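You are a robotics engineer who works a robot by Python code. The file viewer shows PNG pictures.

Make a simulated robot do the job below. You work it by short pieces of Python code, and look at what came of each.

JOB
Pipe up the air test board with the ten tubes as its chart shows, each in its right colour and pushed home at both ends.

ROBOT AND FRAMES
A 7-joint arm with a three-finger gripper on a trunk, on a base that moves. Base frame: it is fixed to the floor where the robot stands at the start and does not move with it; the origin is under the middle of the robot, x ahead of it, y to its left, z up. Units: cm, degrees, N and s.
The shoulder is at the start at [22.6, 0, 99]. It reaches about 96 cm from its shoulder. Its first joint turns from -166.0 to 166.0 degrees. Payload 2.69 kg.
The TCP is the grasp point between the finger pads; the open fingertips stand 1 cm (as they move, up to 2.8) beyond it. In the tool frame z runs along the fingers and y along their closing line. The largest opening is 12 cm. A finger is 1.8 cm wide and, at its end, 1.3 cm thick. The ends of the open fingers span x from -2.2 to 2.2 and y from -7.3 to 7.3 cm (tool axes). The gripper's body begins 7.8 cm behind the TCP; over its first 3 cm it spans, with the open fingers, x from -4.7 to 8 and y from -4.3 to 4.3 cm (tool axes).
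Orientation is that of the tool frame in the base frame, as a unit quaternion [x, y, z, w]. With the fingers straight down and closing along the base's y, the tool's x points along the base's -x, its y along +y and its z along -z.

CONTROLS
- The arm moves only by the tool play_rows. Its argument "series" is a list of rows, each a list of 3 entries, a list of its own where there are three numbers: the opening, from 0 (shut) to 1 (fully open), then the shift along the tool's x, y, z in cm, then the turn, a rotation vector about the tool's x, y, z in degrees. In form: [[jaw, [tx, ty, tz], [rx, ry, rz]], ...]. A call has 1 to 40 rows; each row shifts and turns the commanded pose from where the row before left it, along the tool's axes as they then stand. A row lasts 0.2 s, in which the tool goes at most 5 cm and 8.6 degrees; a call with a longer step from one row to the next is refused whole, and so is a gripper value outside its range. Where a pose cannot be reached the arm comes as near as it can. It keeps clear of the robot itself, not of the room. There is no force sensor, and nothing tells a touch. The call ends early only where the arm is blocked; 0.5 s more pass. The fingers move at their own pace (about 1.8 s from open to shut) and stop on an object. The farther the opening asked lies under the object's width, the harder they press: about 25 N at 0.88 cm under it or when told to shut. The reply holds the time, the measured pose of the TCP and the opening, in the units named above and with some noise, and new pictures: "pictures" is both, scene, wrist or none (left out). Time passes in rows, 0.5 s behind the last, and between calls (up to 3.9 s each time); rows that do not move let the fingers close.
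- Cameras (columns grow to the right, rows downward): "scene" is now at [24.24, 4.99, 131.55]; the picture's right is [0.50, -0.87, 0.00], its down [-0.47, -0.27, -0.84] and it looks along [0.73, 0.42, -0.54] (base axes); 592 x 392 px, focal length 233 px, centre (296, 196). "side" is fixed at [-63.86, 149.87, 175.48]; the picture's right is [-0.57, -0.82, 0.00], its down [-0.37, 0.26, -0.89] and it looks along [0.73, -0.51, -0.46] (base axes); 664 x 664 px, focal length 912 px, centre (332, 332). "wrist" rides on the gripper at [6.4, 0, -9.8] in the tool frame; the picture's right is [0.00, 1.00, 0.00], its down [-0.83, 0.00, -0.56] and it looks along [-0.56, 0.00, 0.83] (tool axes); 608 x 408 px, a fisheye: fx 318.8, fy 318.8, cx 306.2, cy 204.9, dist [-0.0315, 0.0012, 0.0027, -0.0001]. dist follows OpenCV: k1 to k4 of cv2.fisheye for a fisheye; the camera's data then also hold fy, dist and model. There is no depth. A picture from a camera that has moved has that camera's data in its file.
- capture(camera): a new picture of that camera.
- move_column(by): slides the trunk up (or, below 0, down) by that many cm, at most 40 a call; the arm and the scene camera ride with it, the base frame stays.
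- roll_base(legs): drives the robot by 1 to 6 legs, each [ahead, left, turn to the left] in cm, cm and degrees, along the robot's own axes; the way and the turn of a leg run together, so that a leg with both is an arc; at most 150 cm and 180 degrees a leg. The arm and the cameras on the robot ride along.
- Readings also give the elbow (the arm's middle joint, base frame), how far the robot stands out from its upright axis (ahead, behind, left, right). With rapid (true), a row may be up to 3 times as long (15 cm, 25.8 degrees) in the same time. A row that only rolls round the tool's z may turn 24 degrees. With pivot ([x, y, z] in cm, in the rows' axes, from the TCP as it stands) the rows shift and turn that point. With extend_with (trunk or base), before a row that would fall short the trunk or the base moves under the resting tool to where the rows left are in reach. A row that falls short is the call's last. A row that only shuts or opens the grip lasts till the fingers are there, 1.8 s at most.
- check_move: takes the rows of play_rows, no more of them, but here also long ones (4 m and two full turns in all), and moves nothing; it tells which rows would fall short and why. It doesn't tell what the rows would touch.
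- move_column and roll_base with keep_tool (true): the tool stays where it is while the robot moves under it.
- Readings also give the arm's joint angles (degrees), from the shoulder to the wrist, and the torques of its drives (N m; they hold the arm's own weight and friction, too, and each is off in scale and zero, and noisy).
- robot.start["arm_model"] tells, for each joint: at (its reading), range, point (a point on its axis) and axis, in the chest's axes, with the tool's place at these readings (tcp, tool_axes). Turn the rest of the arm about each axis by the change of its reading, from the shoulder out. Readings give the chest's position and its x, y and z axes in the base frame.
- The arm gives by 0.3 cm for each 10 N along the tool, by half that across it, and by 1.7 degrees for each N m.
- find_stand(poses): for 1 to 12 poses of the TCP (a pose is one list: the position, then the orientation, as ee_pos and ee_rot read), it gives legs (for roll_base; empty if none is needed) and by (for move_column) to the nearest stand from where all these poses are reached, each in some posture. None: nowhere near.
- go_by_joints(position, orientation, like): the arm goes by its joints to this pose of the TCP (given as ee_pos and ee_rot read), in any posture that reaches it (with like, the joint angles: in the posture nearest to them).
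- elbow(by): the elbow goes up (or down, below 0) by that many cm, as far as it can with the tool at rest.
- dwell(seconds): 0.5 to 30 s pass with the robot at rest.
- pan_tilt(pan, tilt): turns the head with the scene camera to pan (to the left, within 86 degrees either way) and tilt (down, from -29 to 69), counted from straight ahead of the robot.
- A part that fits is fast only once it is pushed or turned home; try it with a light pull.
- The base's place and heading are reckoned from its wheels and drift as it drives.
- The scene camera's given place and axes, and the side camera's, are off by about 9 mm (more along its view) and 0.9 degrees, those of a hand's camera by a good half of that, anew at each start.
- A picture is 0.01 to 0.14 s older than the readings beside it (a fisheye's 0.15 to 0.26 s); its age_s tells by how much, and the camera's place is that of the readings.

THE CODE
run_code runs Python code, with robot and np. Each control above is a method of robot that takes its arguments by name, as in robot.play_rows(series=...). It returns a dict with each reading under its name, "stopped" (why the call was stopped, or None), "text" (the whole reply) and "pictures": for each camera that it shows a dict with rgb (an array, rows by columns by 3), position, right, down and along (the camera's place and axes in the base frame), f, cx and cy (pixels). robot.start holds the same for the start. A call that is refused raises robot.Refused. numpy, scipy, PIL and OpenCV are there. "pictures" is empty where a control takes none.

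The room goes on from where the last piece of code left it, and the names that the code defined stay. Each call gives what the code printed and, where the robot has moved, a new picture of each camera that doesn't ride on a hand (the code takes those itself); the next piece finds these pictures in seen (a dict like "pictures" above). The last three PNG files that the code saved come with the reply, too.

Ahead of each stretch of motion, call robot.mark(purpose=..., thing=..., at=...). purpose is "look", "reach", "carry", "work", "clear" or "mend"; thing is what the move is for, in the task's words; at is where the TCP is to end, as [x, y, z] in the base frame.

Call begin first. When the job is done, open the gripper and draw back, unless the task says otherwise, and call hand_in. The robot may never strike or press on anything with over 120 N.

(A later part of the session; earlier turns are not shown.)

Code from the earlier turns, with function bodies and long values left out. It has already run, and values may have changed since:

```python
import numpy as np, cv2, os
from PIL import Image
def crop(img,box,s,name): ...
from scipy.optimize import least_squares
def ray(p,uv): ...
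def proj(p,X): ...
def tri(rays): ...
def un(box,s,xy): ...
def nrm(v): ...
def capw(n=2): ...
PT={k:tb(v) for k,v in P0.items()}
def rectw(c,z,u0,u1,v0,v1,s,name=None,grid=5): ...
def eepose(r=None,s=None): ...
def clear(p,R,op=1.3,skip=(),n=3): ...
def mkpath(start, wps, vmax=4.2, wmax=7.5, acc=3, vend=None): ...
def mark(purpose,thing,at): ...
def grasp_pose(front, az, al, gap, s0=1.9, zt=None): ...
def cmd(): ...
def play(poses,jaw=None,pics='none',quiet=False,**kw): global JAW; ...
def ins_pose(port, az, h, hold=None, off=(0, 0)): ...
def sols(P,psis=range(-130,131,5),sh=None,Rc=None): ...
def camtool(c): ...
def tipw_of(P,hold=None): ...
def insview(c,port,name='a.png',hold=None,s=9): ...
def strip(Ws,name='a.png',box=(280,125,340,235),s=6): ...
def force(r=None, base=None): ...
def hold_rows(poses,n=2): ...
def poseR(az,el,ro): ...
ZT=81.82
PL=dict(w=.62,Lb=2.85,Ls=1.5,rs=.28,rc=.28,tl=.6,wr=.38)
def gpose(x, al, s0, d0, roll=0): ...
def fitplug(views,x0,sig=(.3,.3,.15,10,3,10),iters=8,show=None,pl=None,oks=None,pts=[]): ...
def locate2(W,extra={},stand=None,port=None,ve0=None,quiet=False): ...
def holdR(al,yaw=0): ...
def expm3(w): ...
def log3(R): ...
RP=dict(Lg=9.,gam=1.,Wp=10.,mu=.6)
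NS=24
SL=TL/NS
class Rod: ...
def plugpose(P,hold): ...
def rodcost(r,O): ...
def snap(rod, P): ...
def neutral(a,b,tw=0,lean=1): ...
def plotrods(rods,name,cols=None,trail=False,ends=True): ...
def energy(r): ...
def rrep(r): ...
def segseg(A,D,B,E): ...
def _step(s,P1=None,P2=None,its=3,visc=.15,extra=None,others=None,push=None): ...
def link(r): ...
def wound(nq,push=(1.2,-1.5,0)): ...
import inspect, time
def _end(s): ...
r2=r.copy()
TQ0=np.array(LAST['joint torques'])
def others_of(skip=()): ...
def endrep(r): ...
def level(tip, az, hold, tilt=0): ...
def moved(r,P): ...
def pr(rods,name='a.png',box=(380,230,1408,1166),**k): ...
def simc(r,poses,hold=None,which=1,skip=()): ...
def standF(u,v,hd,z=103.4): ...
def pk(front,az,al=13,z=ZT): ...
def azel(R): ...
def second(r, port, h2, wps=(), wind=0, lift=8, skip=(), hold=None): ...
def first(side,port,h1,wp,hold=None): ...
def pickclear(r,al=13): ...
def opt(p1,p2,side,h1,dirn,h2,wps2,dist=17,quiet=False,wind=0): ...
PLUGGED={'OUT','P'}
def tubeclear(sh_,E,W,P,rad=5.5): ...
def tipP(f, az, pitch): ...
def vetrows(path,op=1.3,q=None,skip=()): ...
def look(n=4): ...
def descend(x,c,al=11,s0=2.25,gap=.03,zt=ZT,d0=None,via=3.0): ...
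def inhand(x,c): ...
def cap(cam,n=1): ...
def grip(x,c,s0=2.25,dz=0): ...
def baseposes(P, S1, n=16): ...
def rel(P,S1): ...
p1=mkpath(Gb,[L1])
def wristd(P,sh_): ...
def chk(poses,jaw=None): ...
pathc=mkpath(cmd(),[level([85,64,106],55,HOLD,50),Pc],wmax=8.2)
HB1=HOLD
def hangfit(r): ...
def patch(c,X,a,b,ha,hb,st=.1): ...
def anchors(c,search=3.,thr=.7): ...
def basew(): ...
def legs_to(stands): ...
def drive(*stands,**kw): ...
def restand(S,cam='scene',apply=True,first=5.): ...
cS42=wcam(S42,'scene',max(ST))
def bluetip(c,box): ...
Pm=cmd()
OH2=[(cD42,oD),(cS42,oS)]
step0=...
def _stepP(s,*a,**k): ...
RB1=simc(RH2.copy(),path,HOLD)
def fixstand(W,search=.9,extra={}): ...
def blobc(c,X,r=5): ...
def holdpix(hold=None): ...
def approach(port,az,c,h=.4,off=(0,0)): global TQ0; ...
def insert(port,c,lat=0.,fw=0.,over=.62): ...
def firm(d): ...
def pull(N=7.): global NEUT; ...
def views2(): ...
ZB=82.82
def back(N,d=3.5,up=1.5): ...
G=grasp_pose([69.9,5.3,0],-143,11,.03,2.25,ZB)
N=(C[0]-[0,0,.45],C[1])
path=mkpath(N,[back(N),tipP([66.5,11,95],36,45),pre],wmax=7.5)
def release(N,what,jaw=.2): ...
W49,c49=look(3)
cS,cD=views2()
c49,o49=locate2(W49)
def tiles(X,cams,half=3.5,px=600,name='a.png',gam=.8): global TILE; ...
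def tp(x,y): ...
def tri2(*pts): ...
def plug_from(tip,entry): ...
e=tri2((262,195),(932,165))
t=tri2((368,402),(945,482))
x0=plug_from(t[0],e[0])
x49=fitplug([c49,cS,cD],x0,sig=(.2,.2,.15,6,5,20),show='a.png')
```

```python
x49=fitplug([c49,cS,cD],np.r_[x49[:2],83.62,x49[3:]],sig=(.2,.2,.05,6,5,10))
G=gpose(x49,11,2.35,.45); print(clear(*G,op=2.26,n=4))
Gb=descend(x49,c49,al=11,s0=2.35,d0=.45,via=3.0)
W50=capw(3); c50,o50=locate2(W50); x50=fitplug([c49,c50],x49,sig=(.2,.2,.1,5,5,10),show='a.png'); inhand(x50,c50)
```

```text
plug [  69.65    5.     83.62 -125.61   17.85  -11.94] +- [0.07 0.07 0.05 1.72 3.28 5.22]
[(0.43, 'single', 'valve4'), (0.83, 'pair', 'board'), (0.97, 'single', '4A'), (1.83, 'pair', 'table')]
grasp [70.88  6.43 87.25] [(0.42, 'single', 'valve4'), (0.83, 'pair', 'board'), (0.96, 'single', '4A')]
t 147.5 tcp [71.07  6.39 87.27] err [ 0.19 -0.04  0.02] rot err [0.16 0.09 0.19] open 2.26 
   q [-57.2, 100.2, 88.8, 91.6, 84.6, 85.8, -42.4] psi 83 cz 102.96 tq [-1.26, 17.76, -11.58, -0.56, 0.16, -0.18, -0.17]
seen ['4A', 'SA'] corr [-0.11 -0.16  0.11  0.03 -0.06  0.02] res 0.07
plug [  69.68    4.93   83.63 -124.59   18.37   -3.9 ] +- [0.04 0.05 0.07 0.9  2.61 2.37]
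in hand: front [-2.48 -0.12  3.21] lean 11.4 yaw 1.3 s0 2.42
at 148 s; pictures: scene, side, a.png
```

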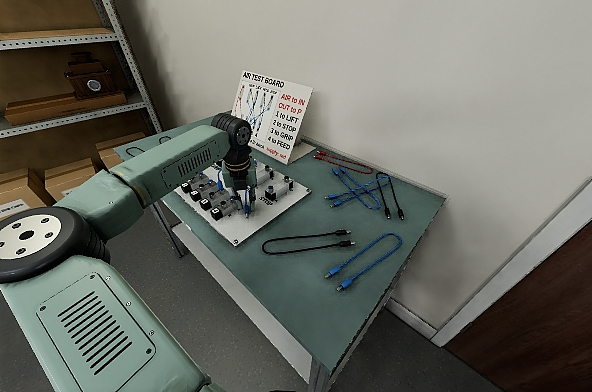

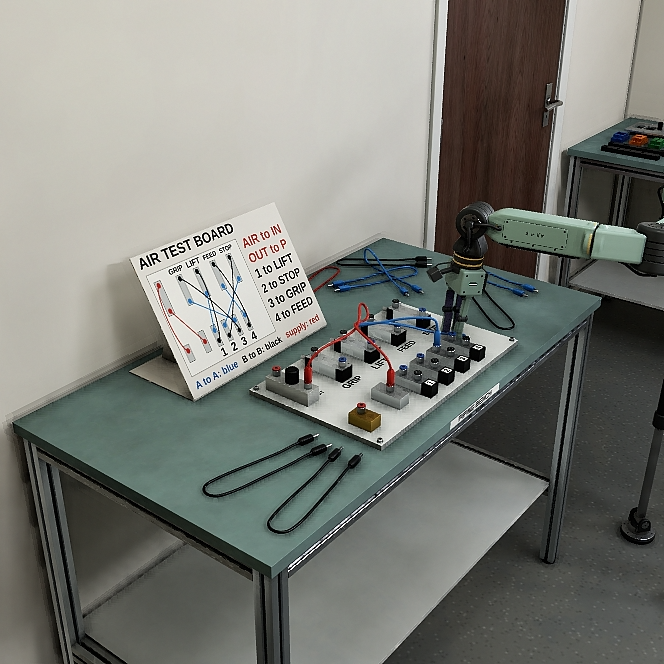

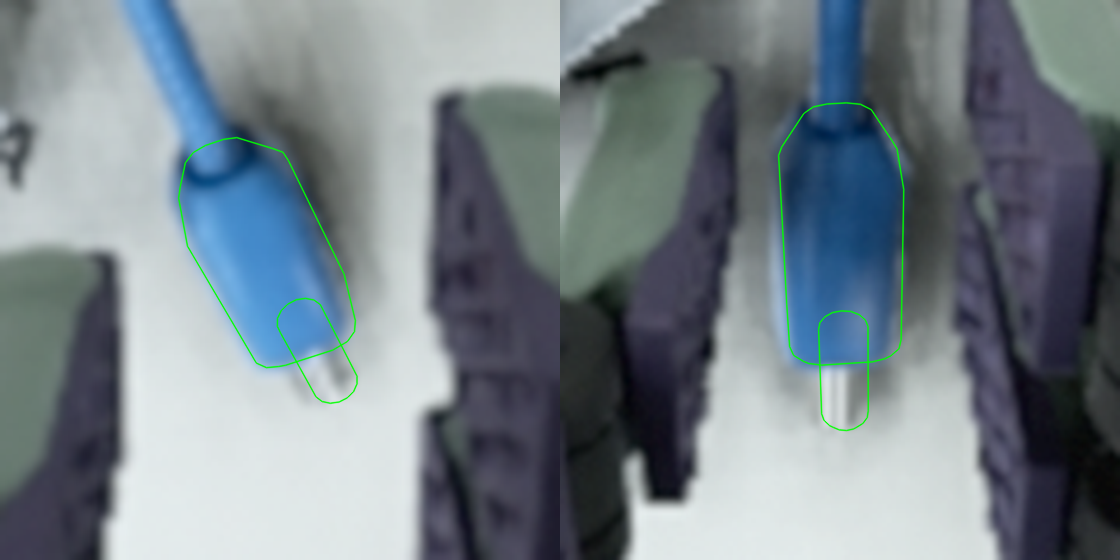

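```python
W51,c51=grip(x50,c50,2.3); Gb=cmd(); c51,_=locate2(W51)
x51=fitplug([c51],x50,sig=(.2,.2,.05,5,2,10),show='a.png'); f=inhand(x51,c51)
def hold_from(x,c):
    P=camtool(c); Rp=poseR(*x[3:]); a=P[1].T@Rp[:,0]; return P[1].T@(x[:3]-P[0]),holdR(np.degrees(np.arcsin(a[2])),0)
HOLD=hold_from(x51,c51); print(holdpix())
def attach(r,P,hold):
    r=r.copy(); r.log=[]; Q=plugpose(P,hold); K=snap(r,Q); h=(hold[0],hold[1]@K); r.follow([plugpose(P,h)],2,settle=20,others=others_of()); return r,h
r0,hK=attach(RB1,Gb,HOLD); res=[]
for h2,wp in [(85,[([72,4,91],58,55),([78,12,95],75,15),([80,27,92.5],85,0)]),(75,[([72,4,91],58,55),([77,13,95],70,15),([79,27,92.5],75,0)]),(95,[([72,4,91],58,55),([79,12,95],80,15),([81,27,92.5],95,0)])]:
    pc=mkpath(Gb,[(Gb[0]+[0,0,2],Gb[1])]+[level(t,hh,HOLD,tl) for t,hh,tl in wp]+[ins_pose('GA',h2,3.0)]); vetrows(pc)
    r=simc(r0.copy(),pc+[ins_pose('GA',h2,-1.5)],hK,2); r.follow([plugpose(ins_pose('GA',h2,-1.5),hK)],2,others=others_of()); print(sum(link(r)),rrep(r),clear(*ins_pose('GA',h2,-1.5),n=3)); res.append(r)
pr(res+[r2],'b.png',box=(380,330,1100,1166))
```

```text
shift [-0.1  -0.07 -0.04]
t 148.4 tcp [70.88  6.43 87.13] err [ 0.1   0.07 -0.08] rot err [0.16 0.09 0.19] open 1.33 
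   q [-57.5, 100.2, 88.9, 91.8, 84.6, 85.7, -42.4] psi 83 cz 102.96 tq [-0.6, 17.55, -11.27, -0.71, 0.16, -0.18, -0.09]
seen ['4A', 'SA'] corr [-0.08 -0.22  0.07  0.04 -0.05  0.03] res 0.08
plug [  69.61    4.89   83.64 -127.27   18.34   -5.11] +- [0.04 0.04 0.05 1.13 1.89 3.8 ]
in hand: front [-2.48 -0.01  3.14] lean 11.3 yaw -1.3 s0 2.40
{'tip': array([309.89, 225.46]), 'front': array([310.25, 212.24]), 'rim': array([310.98, 164.08])}
  end q [ -38.   98.  109.   66.  159.   62. -100.] psi 70 min margin 5.3 max step 8 arm (8.5, '4A') err 0.02
  rows 18 hand ((0.95, 'single', 'valve4'), 0) psi [83, 83, 81, 77, 74, 71, 69, 69, 70]
83 apex [ 69.  31. 106.] minz 94.9 E 272 tw 28 [(0.28, 'pair', 'GA'), (0.98, 'panel', 'LA'), (1.48, 'panel', 'cylL')]
  end q [-46.  96. 104.  73. 164.  52. -96.] psi 75 min margin 0.0 max step 11 arm (7.6, '3Aplug') err 0.02
  rows 17 hand ((0.95, 'single', 'valve4'), 0) psi [83, 83, 81, 77, 75, 74, 74, 75, 75]
93 apex [ 65.  33. 102.] minz 94.7 E 296 tw 33 [(0.28, 'pair', 'GA'), (1.29, 'panel', 'LA'), (1.5, 'panel', 'cylL')]
  end q [ -30.   98.  113.   56.  153.   69. -100.] psi 66 min margin 11.0 max step 10 arm (7.4, 'SA') err 0.01
  rows 18 hand ((0.95, 'single', 'valve4'), 0) psi [83, 83, 80, 76, 72, 69, 66, 66, 66]
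73 apex [ 69.  31. 106.] minz 94.9 E 282 tw 22 [(0.28, 'pair', 'GA'), (0.98, 'panel', 'LA'), (1.46, 'panel', 'cylL')]
at 148 s; pictures: scene, side, a.png, b.png
```

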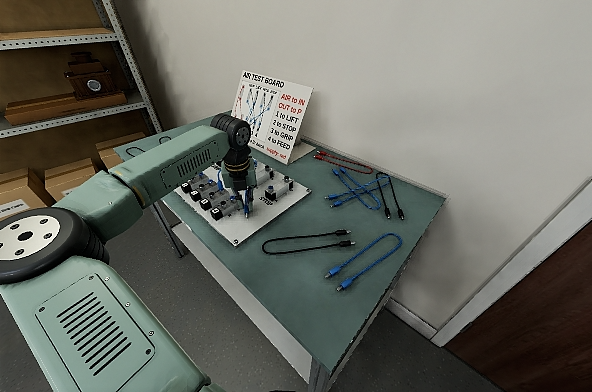

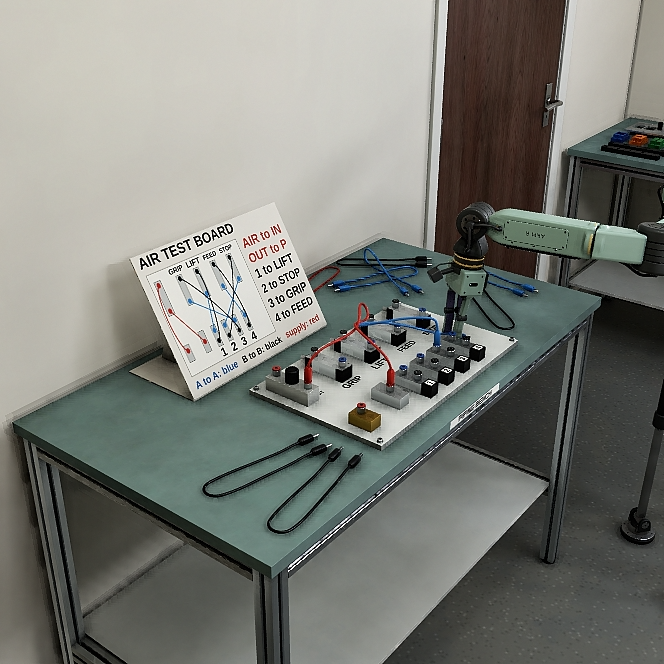

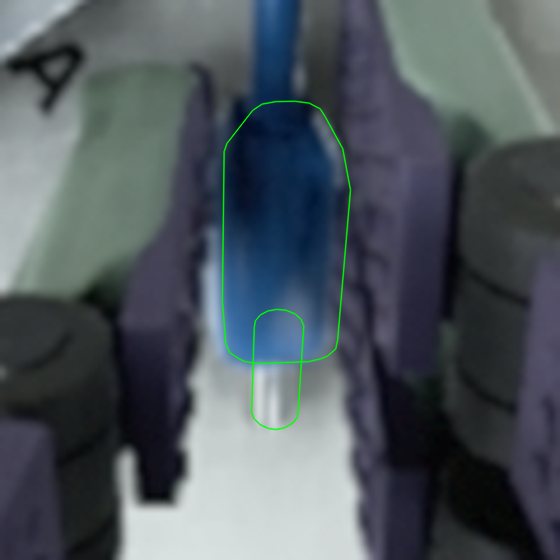

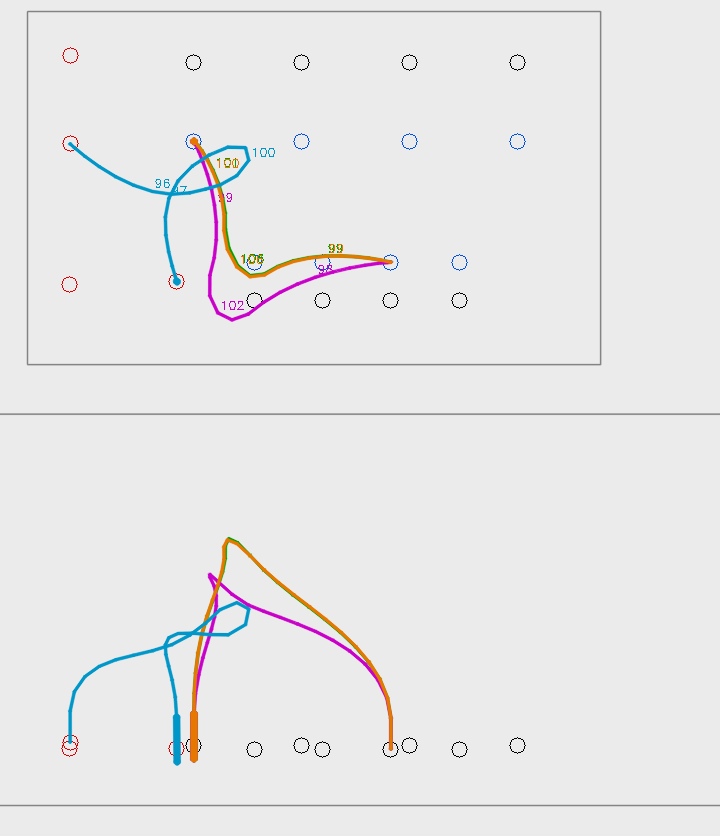

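```python
HOLD=(HOLD[0]*[1,0,1]+[0,-.11,0],HOLD[1]); h2=92
wp=[([72,4,90],58,55),([78.5,12,93],80,15),([80.5,26,90.6],h2,0)]
pc=mkpath(Gb,[(Gb[0]+[0,0,2],Gb[1])]+[level(t,hh,HOLD,tl) for t,hh,tl in wp]+[ins_pose('GA',h2,2.6)],vmax=3.6); vetrows(pc)
mark('carry','blue tube, second end to GRIP A',ins_pose('GA',h2,-1.5)[0]); play(hold_rows(pc)); RB1=simc(r0.copy(),pc,hK,2)
W52=capw(3); c52,o52=locate2(W52,port='GA'); Image.fromarray(W52['rgb']).save('b.png'); P52=insview(c52,'GA','a.png',s=7)
```

```text
end q [ -32.   98.  112.   59.  155.   67. -101.] psi 67 min margin 9.2 max step 8 arm (7.3, 'SA') err 0.02
  rows 19 hand ((0.95, 'single', 'valve4'), 0) psi [83, 83, 81, 77, 73, 70, 67, 66, 67, 67]
t 152.7 tcp [80.53 32.27 94.37] err [ 0.14 -0.01 -0.09] rot err [-0.29 -0.08  0.3 ] open 1.33 
   q [-31.5, 100.4, 115.5, 60.1, 152.1, 66.2, -102.6] psi 63 cz 102.68 tq [-0.93, 25.32, -7.92, -2.89, 1.64, 0.54, -0.1]
seen ['IN', '1A', 'GA'] corr [-0.05 -0.1   0.08  0.12 -0.06  0.02] res 0.48
tip rel GA [0.03 0.   2.37] axis [-0.01  0.   -1.  ]
at 153 s; pictures: scene, side, b.png, a.png
```

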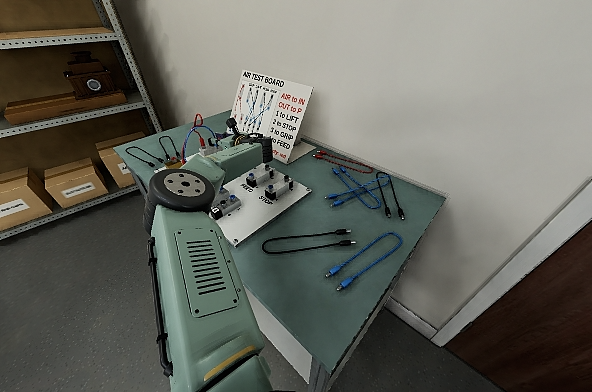

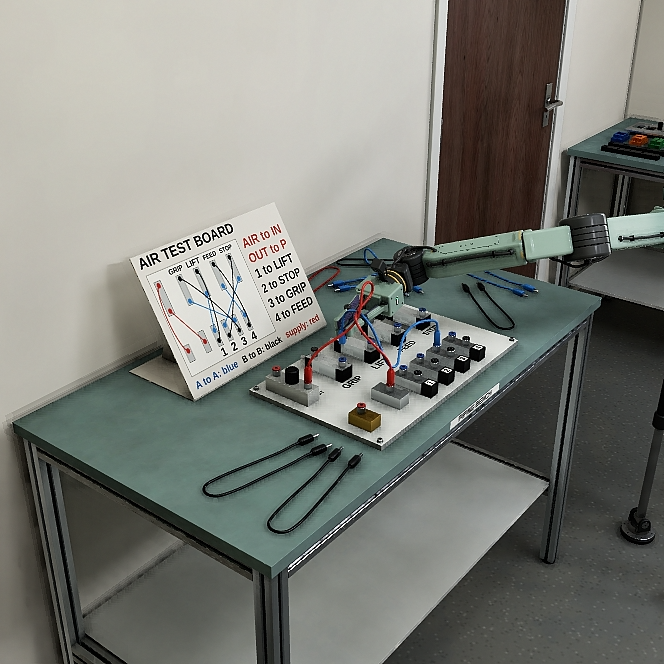

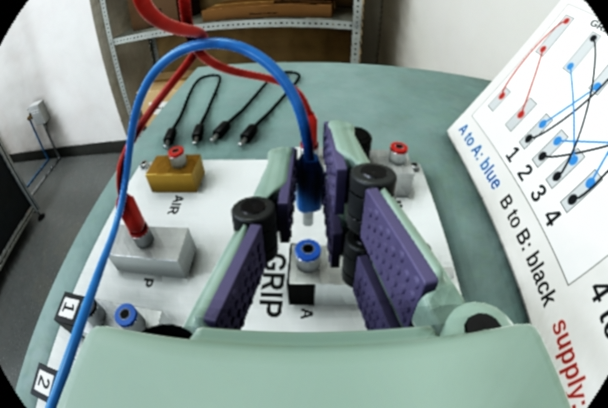

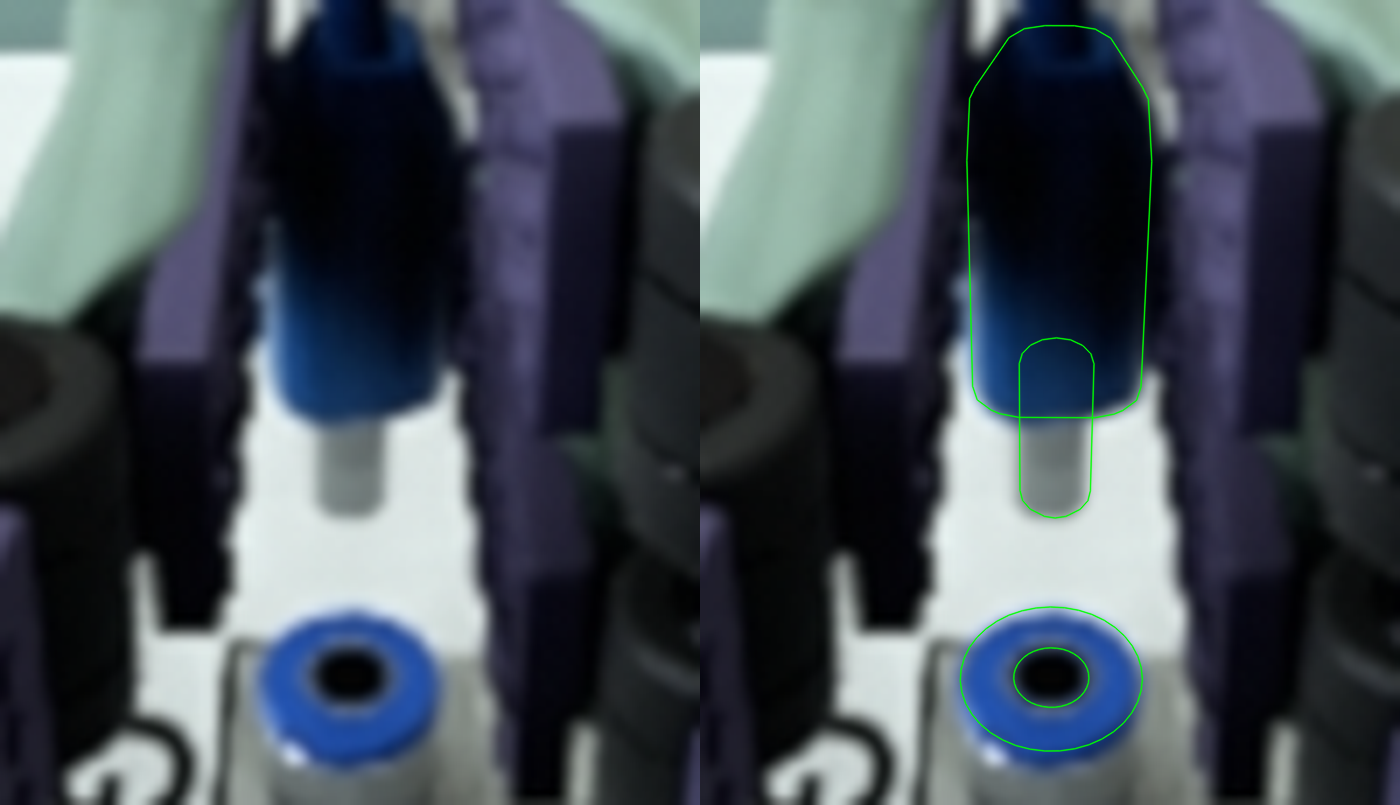

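```python
def nudge(dx,dy=0):
    # shift the held plug's model by what the tip's picture differs (pixels)
    global HOLD; HOLD=(HOLD[0]+[-dy*.039,dx*.049,-dy*.03],HOLD[1])
nudge(-.7)
def insert(port,c,lat=0.,fw=0.,over=.85):
    global EFREE
    EFREE=np.clip(eepose()[0][2]-cmd()[0][2],-.25,.25)*.5+EBIAS*.5
    P=camtool(c); t=tipw_of(P)[0]-PT[port]; C=cmd(); f=nrm(C[1][:,2]*[1,1,0]); y=C[1][:,1]
    corr=-t*[1,1,0]*(np.linalg.norm(t[:2])>.04)+y*lat+f*fw; h=t[2]; B=C[0]+corr
    ds=np.linspace(0,h+.7,4)[1:]; play([(B-[0,0,d],C[1]) for d in ds]+[(B-[0,0,ds[-1]],C[1])],quiet=True); F=force(base=TQ0); print('entered: F',F)
    Wa=capw(1)
    if F[2]>9.5: return Wa,None
    ds=np.linspace(h+.7,h+1.5+over,5)[1:]; play(hold_rows([(B-[0,0,d],C[1]) for d in ds]),quiet=True); print('pushed: F',force(base=TQ0),'ee z %.2f err'%eepose()[0][2],eepose()[0]-cmd()[0])
    W=capw(3); c2,o=locate2(W,quiet=True); print('tip rel',tipw_of(camtool(c2))[0]-PT[port]); return Wa,W
def pull(d=.38):
    global NEUT
    C=cmd(); e=eepose()[0][2]-C[0][2]-EFREE; NEUT=(C[0]+[0,0,e-.05],C[1])
    play(hold_rows([(C[0]+[0,0,(e+d)*t],C[1]) for t in(.5,.85,1)],1),quiet=True); print('pull: up %.2f F'%(e+d),force(base=TQ0),'ee z %.2f'%eepose()[0][2]); return capw(2)
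def strip2(Ws,name,hold=None):
    q=np.round(holdpix(hold)['front']).astype(int); strip([w for w in Ws if w is not None],name,box=(q[0]-25,q[1]-22,q[0]+25,q[1]+33),s=8)
EBIAS=0.0
mark('work','blue tube, second end into GRIP A',ins_pose('GA',h2,-1.5)[0])
W53,c53=approach('GA',h2,c52); t=tipw_of(camtool(c53))[0]-PT['GA']
if np.linalg.norm(t[:2])<.2:
    Wa,Wb=insert('GA',c53); strip2([W53,Wa,Wb],'b.png')
```

```text
home clearance [(0.28, 'pair', 'GA'), (0.95, 'panel', 'LA'), (1.47, 'panel', 'cylL')]
t 154.0 tcp [80.56 32.27 92.56] err [ 0.18 -0.01  0.06] rot err [-0.22  0.08 -0.08] open 1.33 
   q [-30.7, 98.5, 115.9, 58.8, 153.3, 66.3, -104.3] psi 63 cz 102.67 tq [-1.02, 24.7, -7.7, -3.25, 1.61, 0.46, -0.12]
seen ['IN', '1A'] corr [-0.1  -0.15  0.09  0.07 -0.07 -0.01] res 0.10
tip rel GA [ 0.16 -0.02  0.48] axis [ 0.01  0.   -1.  ]
entered: F [-0.26 -0.48  4.52]
pushed: F [-2.75 -2.64 15.18] ee z 90.66 err [0.17 0.01 0.98]
tip rel [ 0.09  0.01 -1.24]
at 156 s; pictures: scene, side, a.png, b.png
```

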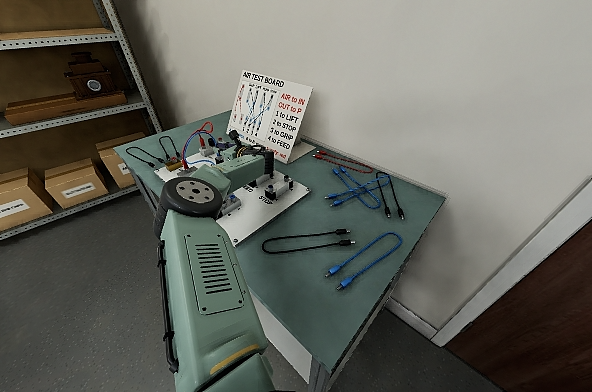

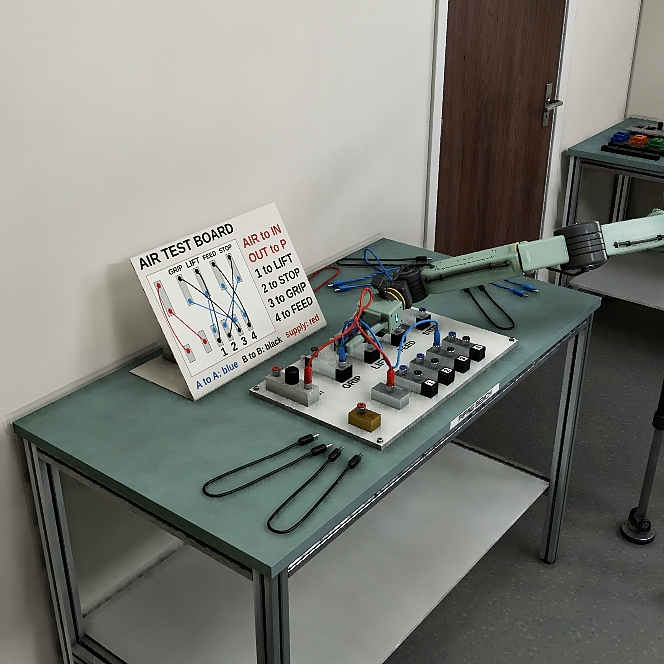

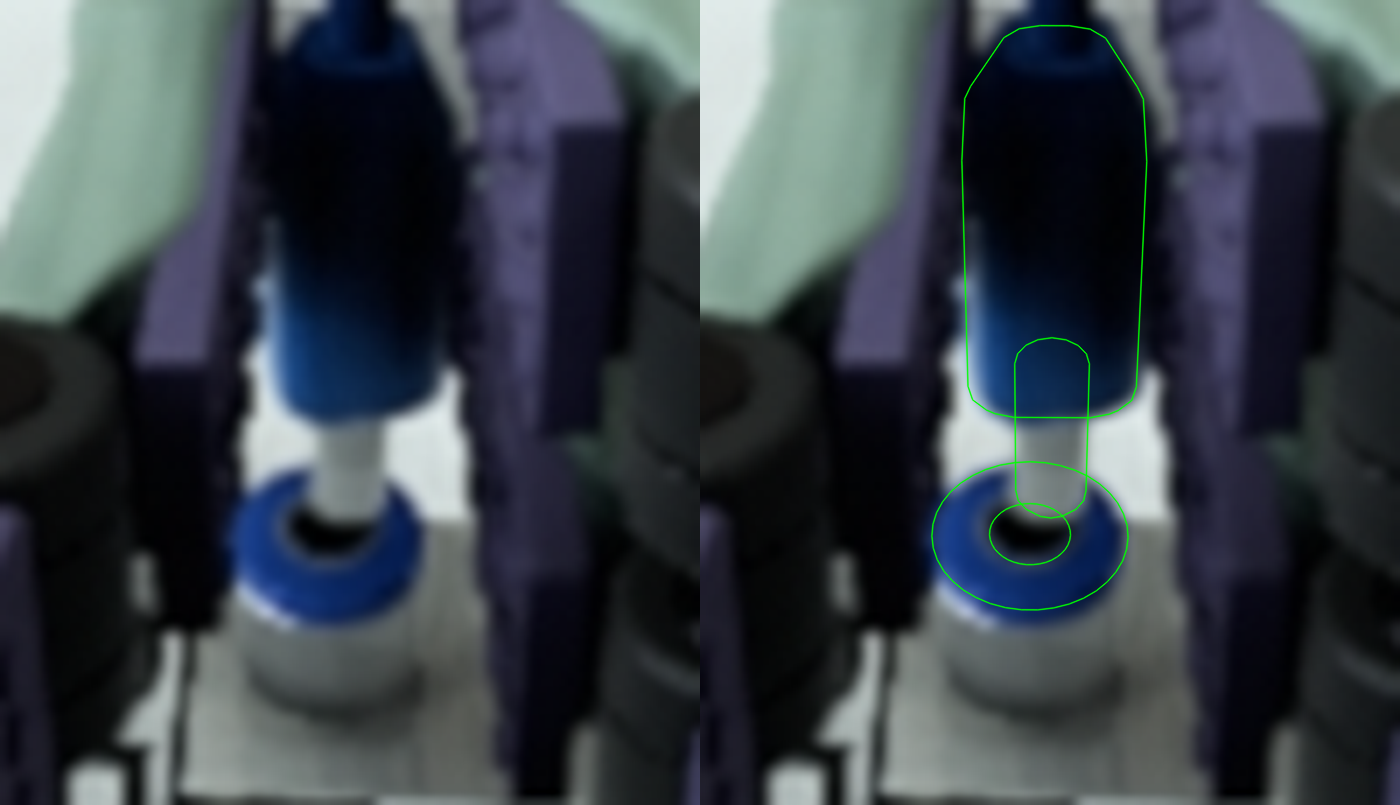

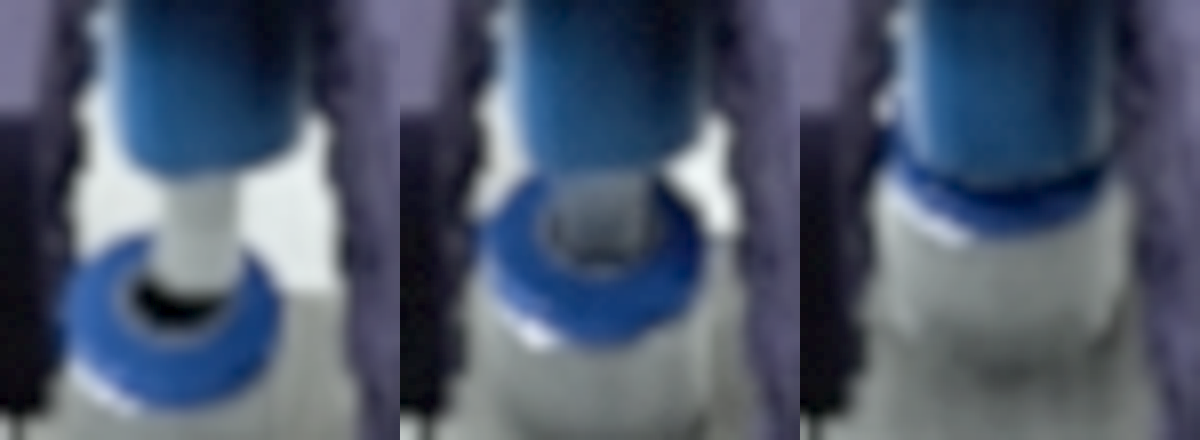

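```python
C=cmd(); play(hold_rows([(C[0]-[0,0,.25],C[1]),(C[0]-[0,0,.45],C[1])],2)); print(force(base=TQ0)); Wc=capw(3); c2,o=locate2(Wc); print(tipw_of(camtool(c2))[0]-PT['GA']); strip2([Wb,Wc],'a.png')
```

```text
t 157.2 tcp [80.37 32.17 90.63] err [ 0.16 -0.14  1.4 ] rot err [-0.11  1.73 -0.33] open 1.33 
   q [-29.9, 97.0, 118.7, 58.0, 155.4, 66.1, -108.1] psi 61 cz 102.65 tq [-3.06, 9.41, -3.19, -0.05, -2.7, -0.84, -0.13]
[-2.25 -3.19 19.06]
seen ['1A'] corr [ 0.01 -0.14  0.04  0.05  0.02  0.04] res 0.06
[ 0.06  0.03 -1.36]
at 157 s; pictures: scene, side, a.png
```

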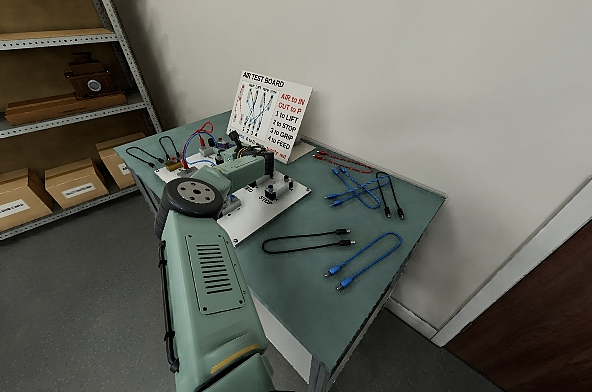

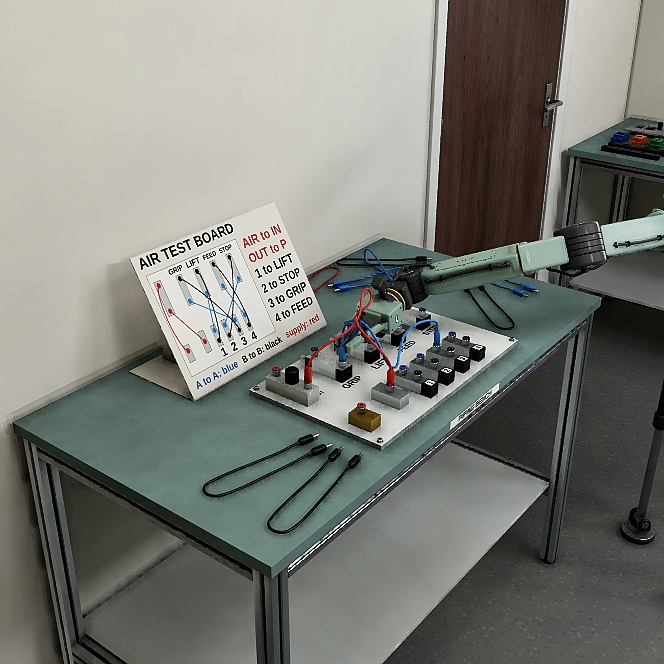

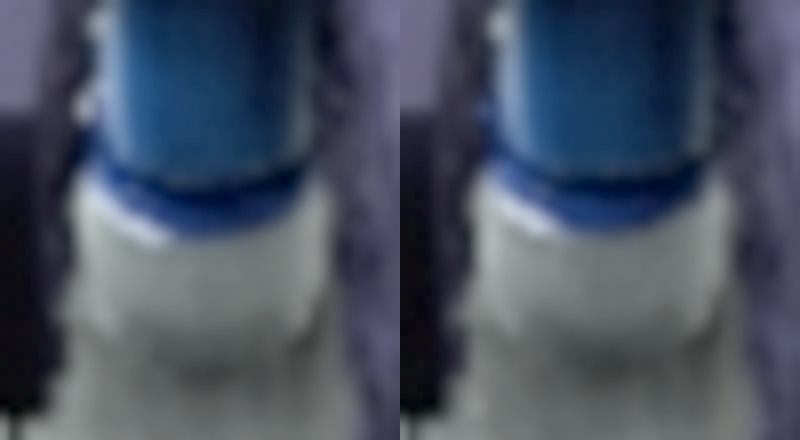

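```python
Wd=pull(.5); strip2([Wc,Wd],'a.png')
```

```text
pull: up 1.88 F [-0.1   0.22 -8.33] ee z 90.68
at 158 s; pictures: scene, side, a.png
```

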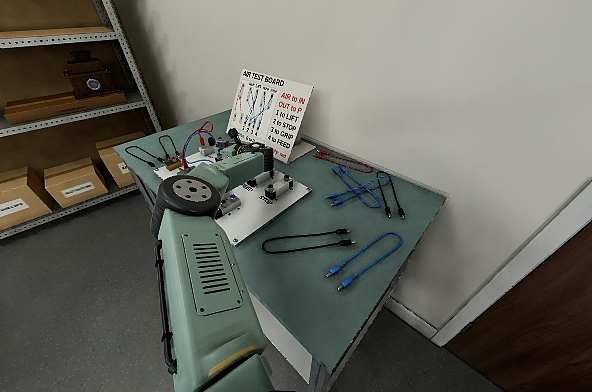

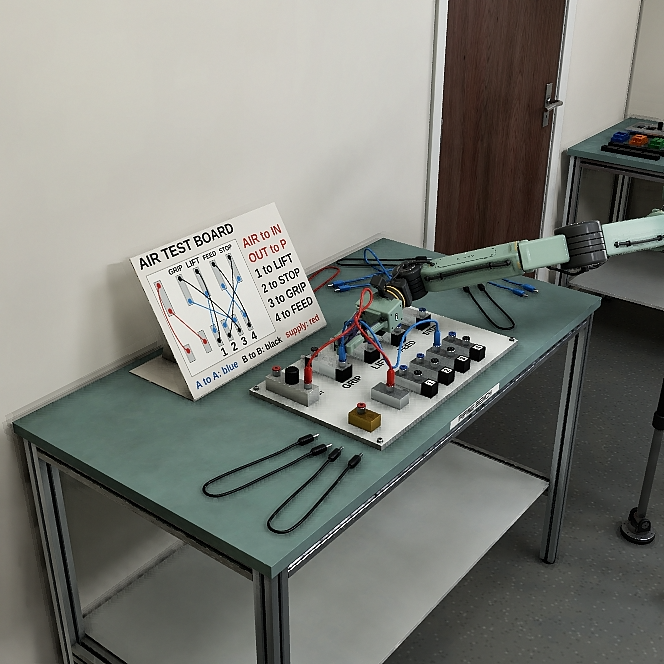

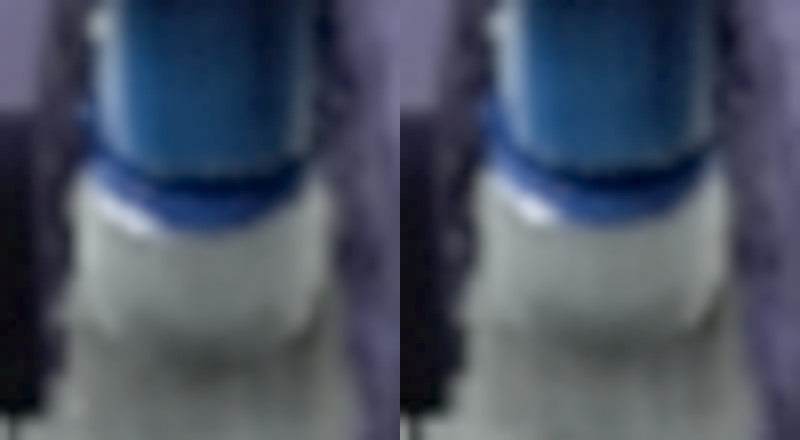

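```python
PLUGGED.add('GA')
cS,cD=views2(); rectw(cS,ZT+.62,58,122,-38,16,17,'a.png',5)
crop(cD['rgb'],(290,270,470,410),7,'b.png')
```

```text
at 158 s; pictures: a.png, b.png
```

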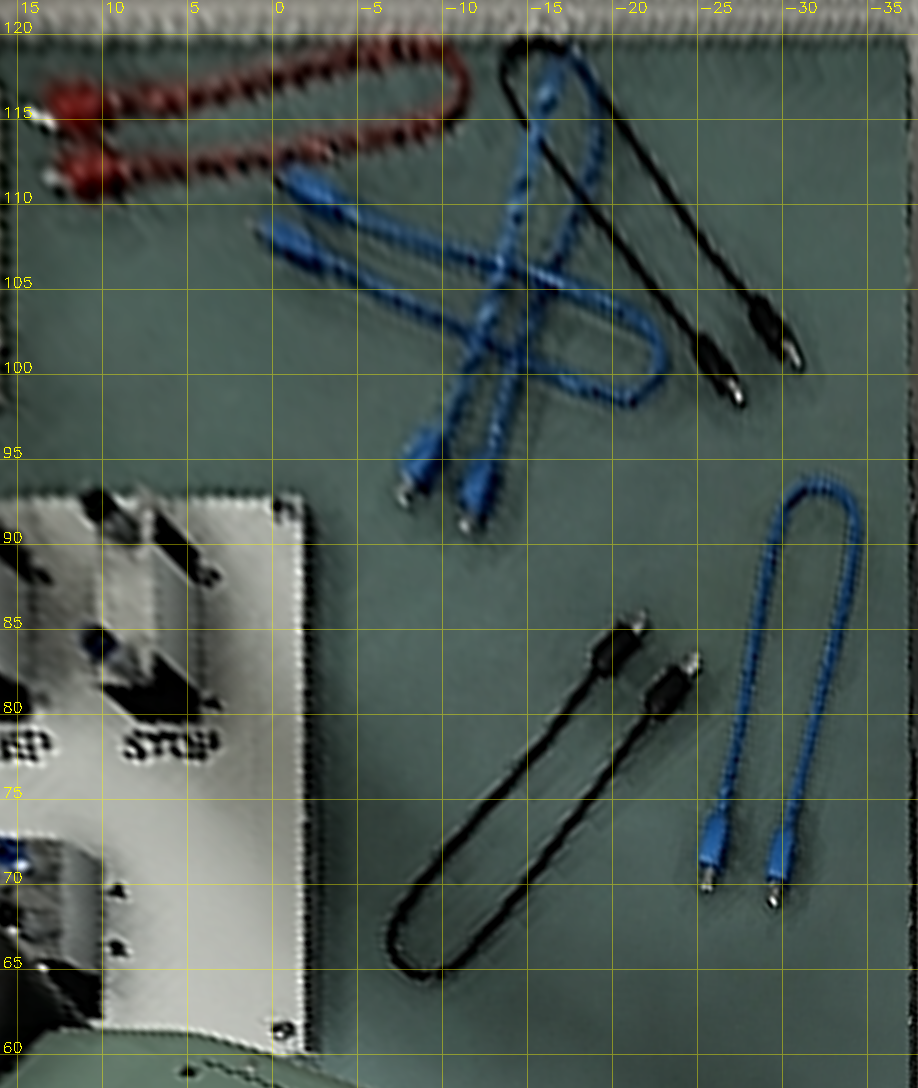

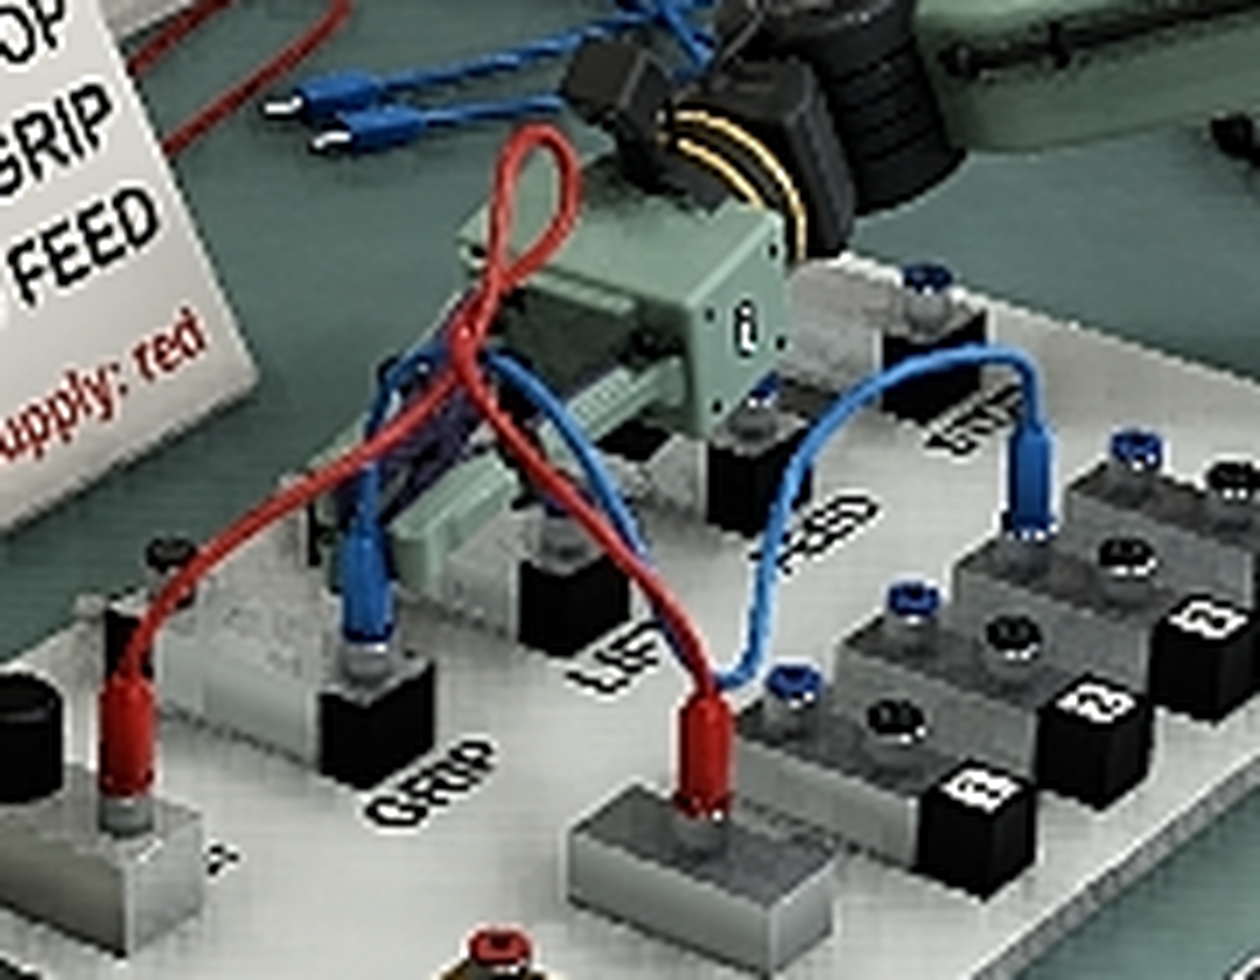

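```python
OF=[(cD,[un((290,270,470,410),7,p) for p in [(372,420),(400,365),(440,347),(500,365),(570,440),(630,530),(670,630),(725,685),(755,650),(768,550),(800,460),(870,390),(980,353),(1025,370)]])]
OL=[(cD,[un((350,280,0,0),6,(x-600,y)) for x,y in [(1120,255),(1090,230),(1000,228),(850,243),(740,258),(660,272),(860,262),(1000,288),(1100,312)]]),(cS42,[un((190,130,0,0),6,p) for p in [(172,255),(200,215),(270,180),(350,168),(392,195),(370,240),(345,300),(335,380),(337,445),(340,495)]])]
def _stepP(s,*a,**k):
    d=step0(s,*a,**k); ky=RP.get('ky')
    if ky:
        if not hasattr(s,'pl'): s.pl=np.zeros((len(s.Q0),3))
        r=log3(s.Q0.transpose(0,2,1)@s.R[:-1].transpose(0,2,1)@s.R[1:]); ks=np.ones((len(r),1)); ks[[0,-1]]=RP['ke']
        b=(r-RP['H']*s.pl)*[0,1,1]; n=np.linalg.norm(b*ks,axis=1); dp=b*(np.maximum(0,1-ky*SL/np.maximum(n,1e-9))*.5/(1+RP['H']))[:,None]; s.Q0=s.Q0@expm3(dp); s.pl+=dp
    return d
Rod.step=_stepP
G1b=(p1[-1][0]-[0,.5,6],p1[-1][1]); pland=mkpath(Pm,[level(w,hh,HB1) for w,hh in zip([[63.5,.7,120],[66,7,106],[68.5,13.5,95]],(44,39.5,35))]+[ins_pose('3A',35,3.2,HB1),ins_pose('3A',35,-1.5,HB1)])
HB2=HOLD; G2b=Gb; pc2=pc+[ins_pose('GA',h2,-1.5)]
def replayB():
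    r=Rod(*plugpose(G1b,HB1),-1); simc(r,p1+pathc,HB1); r=moved(r,plugpose(Pm,HB1)); r.follow([plugpose(Pm,HB1)],settle=40); A=r.copy()
    simc(r,pland,HB1); B=r.copy(); r,h=attach(r,G2b,HB2); simc(r,pc2,h,2); return A,B,r
t0=time.time(); OUT_={}
for prm in [(12,45,2,.15,1.5),(12,35,2,.12,1.0),(12,40,2,.25,.7),(13,45,2,.1,1.0),(12,30,2,.08,.8),(14,60,2,.15,1.0),(12,45,3,.25,1.0),(11,30,2,.2,1.0)]:
    RP.update(zip(('Lg','Wp','ke','ky','H'),prm)); A,B,C_=replayB(); OUT_[prm]=(A,B,C_); print(prm,'%.2f %.2f %.2f'%(rodcost(A,OH2),rodcost(B,OL),rodcost(C_,OF)),endrep(B)[15:],rrep(C_))
print(time.time()-t0)
```

```text
(12, 45, 2, 0.15, 1.5) 1.21 1.07 4.71 [71.1  6.3 83.6] az -127 el 0 apex [ 63.  33. 100.] minz 94.4 E 256 tw 19
(12, 35, 2, 0.12, 1.0) 1.22 1.00 2.12 [71.2  6.3 83.6] az -126 el 0 apex [68. 35. 86.] minz 86.2 E 455 tw 25
(12, 40, 2, 0.25, 0.7) 1.41 1.10 6.03 [71.7  6.2 83.6] az -123 el 0 apex [ 72.  29. 107.] minz 94.4 E 181 tw 68
(13, 45, 2, 0.1, 1.0) 1.33 1.21 6.04 [71.7  6.2 83.6] az -123 el 0 apex [ 69.  32. 105.] minz 94.6 E 192 tw 84
(12, 30, 2, 0.08, 0.8) 1.26 1.08 2.72 [71.1  6.3 83.6] az -128 el -0 apex [68. 35. 86.] minz 86.0 E 349 tw 25
(14, 60, 2, 0.15, 1.0) 2.07 1.22 6.09 [72.5  6.5 83.4] az -130 el 18 apex [ 72.  28. 107.] minz 94.7 E 263 tw 83
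(12, 45, 3, 0.25, 1.0) 1.42 1.35 6.10 [71.6  6.4 83.6] az -125 el 0 apex [ 69.  31. 106.] minz 94.6 E 243 tw 17
(11, 30, 2, 0.2, 1.0) 1.22 0.93 1.45 [71.   6.1 83.6] az -124 el -0 apex [68. 35. 86.] minz 86.2 E 456 tw 19
11.910247325897217
at 158 s; pictures: none, as the robot has not moved
```

```python
RP.update(Lg=11.3,Wp=32.,ke=2.,ky=.17,H=1.0)
TUBES={'R1':r2,'GA':np.array([(80.2,34.9,87.3),(80.2,34.9,90),(79.9,34.8,93.5),(77,34,95.3),(74.5,32,92),(73.5,30,88.5),(73,28.5,86),(72.7,26.5,83.3),(73,24.5,86),(72.3,21.5,90),(70.5,18.3,92),(69.2,17,91),(69.2,17,87)],float)}
def others_of(skip=()):
    A=[];D=[]
    for k,r in TUBES.items():
        if k in skip: continue
        X=np.vstack([r.p1,r.pts()[:NS+1],r.end()[0]]) if hasattr(r,'pts') else r
        X=np.vstack([a+(b-a)*t for a,b in zip(X[:-1],X[1:]) for t in np.linspace(0,1,int(np.linalg.norm(b-a)/2.2)+2)[:-1]]+[X[-1]])
        A.append(X[:-1]);D.append(np.diff(X,axis=0))
    return np.vstack(A),np.vstack(D)
HS=(np.array([-2.27,-.11,3.38]),holdR(11,0))
def carry1(G,wps,port,h1,hold=None,lift=3,**kw):
    hold=hold or HS
    return mkpath(G,[(G[0]+[0,0,lift],G[1])]+[level(t,hh,hold,tl) for t,hh,tl in wps]+[ins_pose(port,h1,3.0,hold)],**kw)
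def trial(front,az,side,wps,port,h1,port2,h2,wps2,q=None,wind=0):
    G=grasp_pose(front,az,11,.03,2.25); r=Rod(*plugpose(G,HS),side); path=carry1(G,wps,port,h1)
    if q is not None: vetrows(path,1.3,q)
    simc(r,path+[ins_pose(port,h1,-1.5,HS)],HS); r.follow([plugpose(ins_pose(port,h1,-1.5,HS),HS)],others=others_of())
    f=second(r,port2,h2,wps2,hold=HS,wind=wind); print('side',side,'h1',h1,endrep(r)[15:],pickclear(r),link(r),'-> Lk',sum(link(f)),rrep(f)); return r,f
res=[];fin=[]
W2G=[([84,10,96],None,25),([87.3,26,92],90,0)]
for front,az,side in [([84.6,-21,0],-41,1),([82.3,-24,0],-42,-1)]:
    G=grasp_pose(front,az,11,.03,2.25); print([np.round(s[0]).tolist() for s in sols(G,[65,80])])
    for h1,wps in [(40,[([77,-10,92],110,70),([68,5,95],65,30),([66,13,93],40,0)]),(40,[([79,-12,102],110,70),([68,2,112],65,40),([66,12,98],40,0)])]:
        r,f=trial(front,az,side,wps,'3B',h1,'GB',90,W2G); res.append(r); fin.append(f)
pr(res,'a.png',trail=True); pr(fin+[r2],'b.png',box=(380,330,1100,1166))
```

```text
[[-41.0, 115.0, 99.0, 110.0, -116.0, -64.0, 26.0], [-41.0, 115.0, 99.0, 110.0, 64.0, 64.0, -154.0], [-42.0, 102.0, 90.0, 110.0, -106.0, -76.0, 21.0], [-42.0, 102.0, 90.0, 110.0, 74.0, 76.0, -159.0]]
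side 1 h1 40 [73.  -6.7 82.5] az -99 el 6 (6.23, 'cam', 'SA') (-122, -140) -> Lk -141 apex [ 72.  31. 104.] minz 94.2 E 234 tw -79
side 1 h1 40 [73.9  1.9 83.5] az -94 el -0 (2.05, 'links', 'SA') (-195, -96) -> Lk -138 apex [ 80.  22. 104.] minz 94.1 E 234 tw -70
[[-44.0, 115.0, 97.0, 117.0, -115.0, -63.0, 22.0], [-44.0, 115.0, 97.0, 117.0, 65.0, 63.0, -158.0], [-44.0, 103.0, 89.0, 117.0, -105.0, -75.0, 17.0], [-44.0, 103.0, 89.0, 117.0, 75.0, 75.0, -163.0]]
side -1 h1 40 [78.4 -5.1 82.4] az -82 el 9 (4.32, 'links', 'cylS') (-109, 0) -> Lk 21 apex [75. 33. 87.] minz 86.9 E 490 tw -59
side -1 h1 40 [79.1 -2.7 82.8] az -88 el 15 (2.42, 'pair', 'cylS') (-111, 5) -> Lk 32 apex [69. 35. 97.] minz 93.9 E 302 tw -0
at 158 s; pictures: a.png, b.png
```

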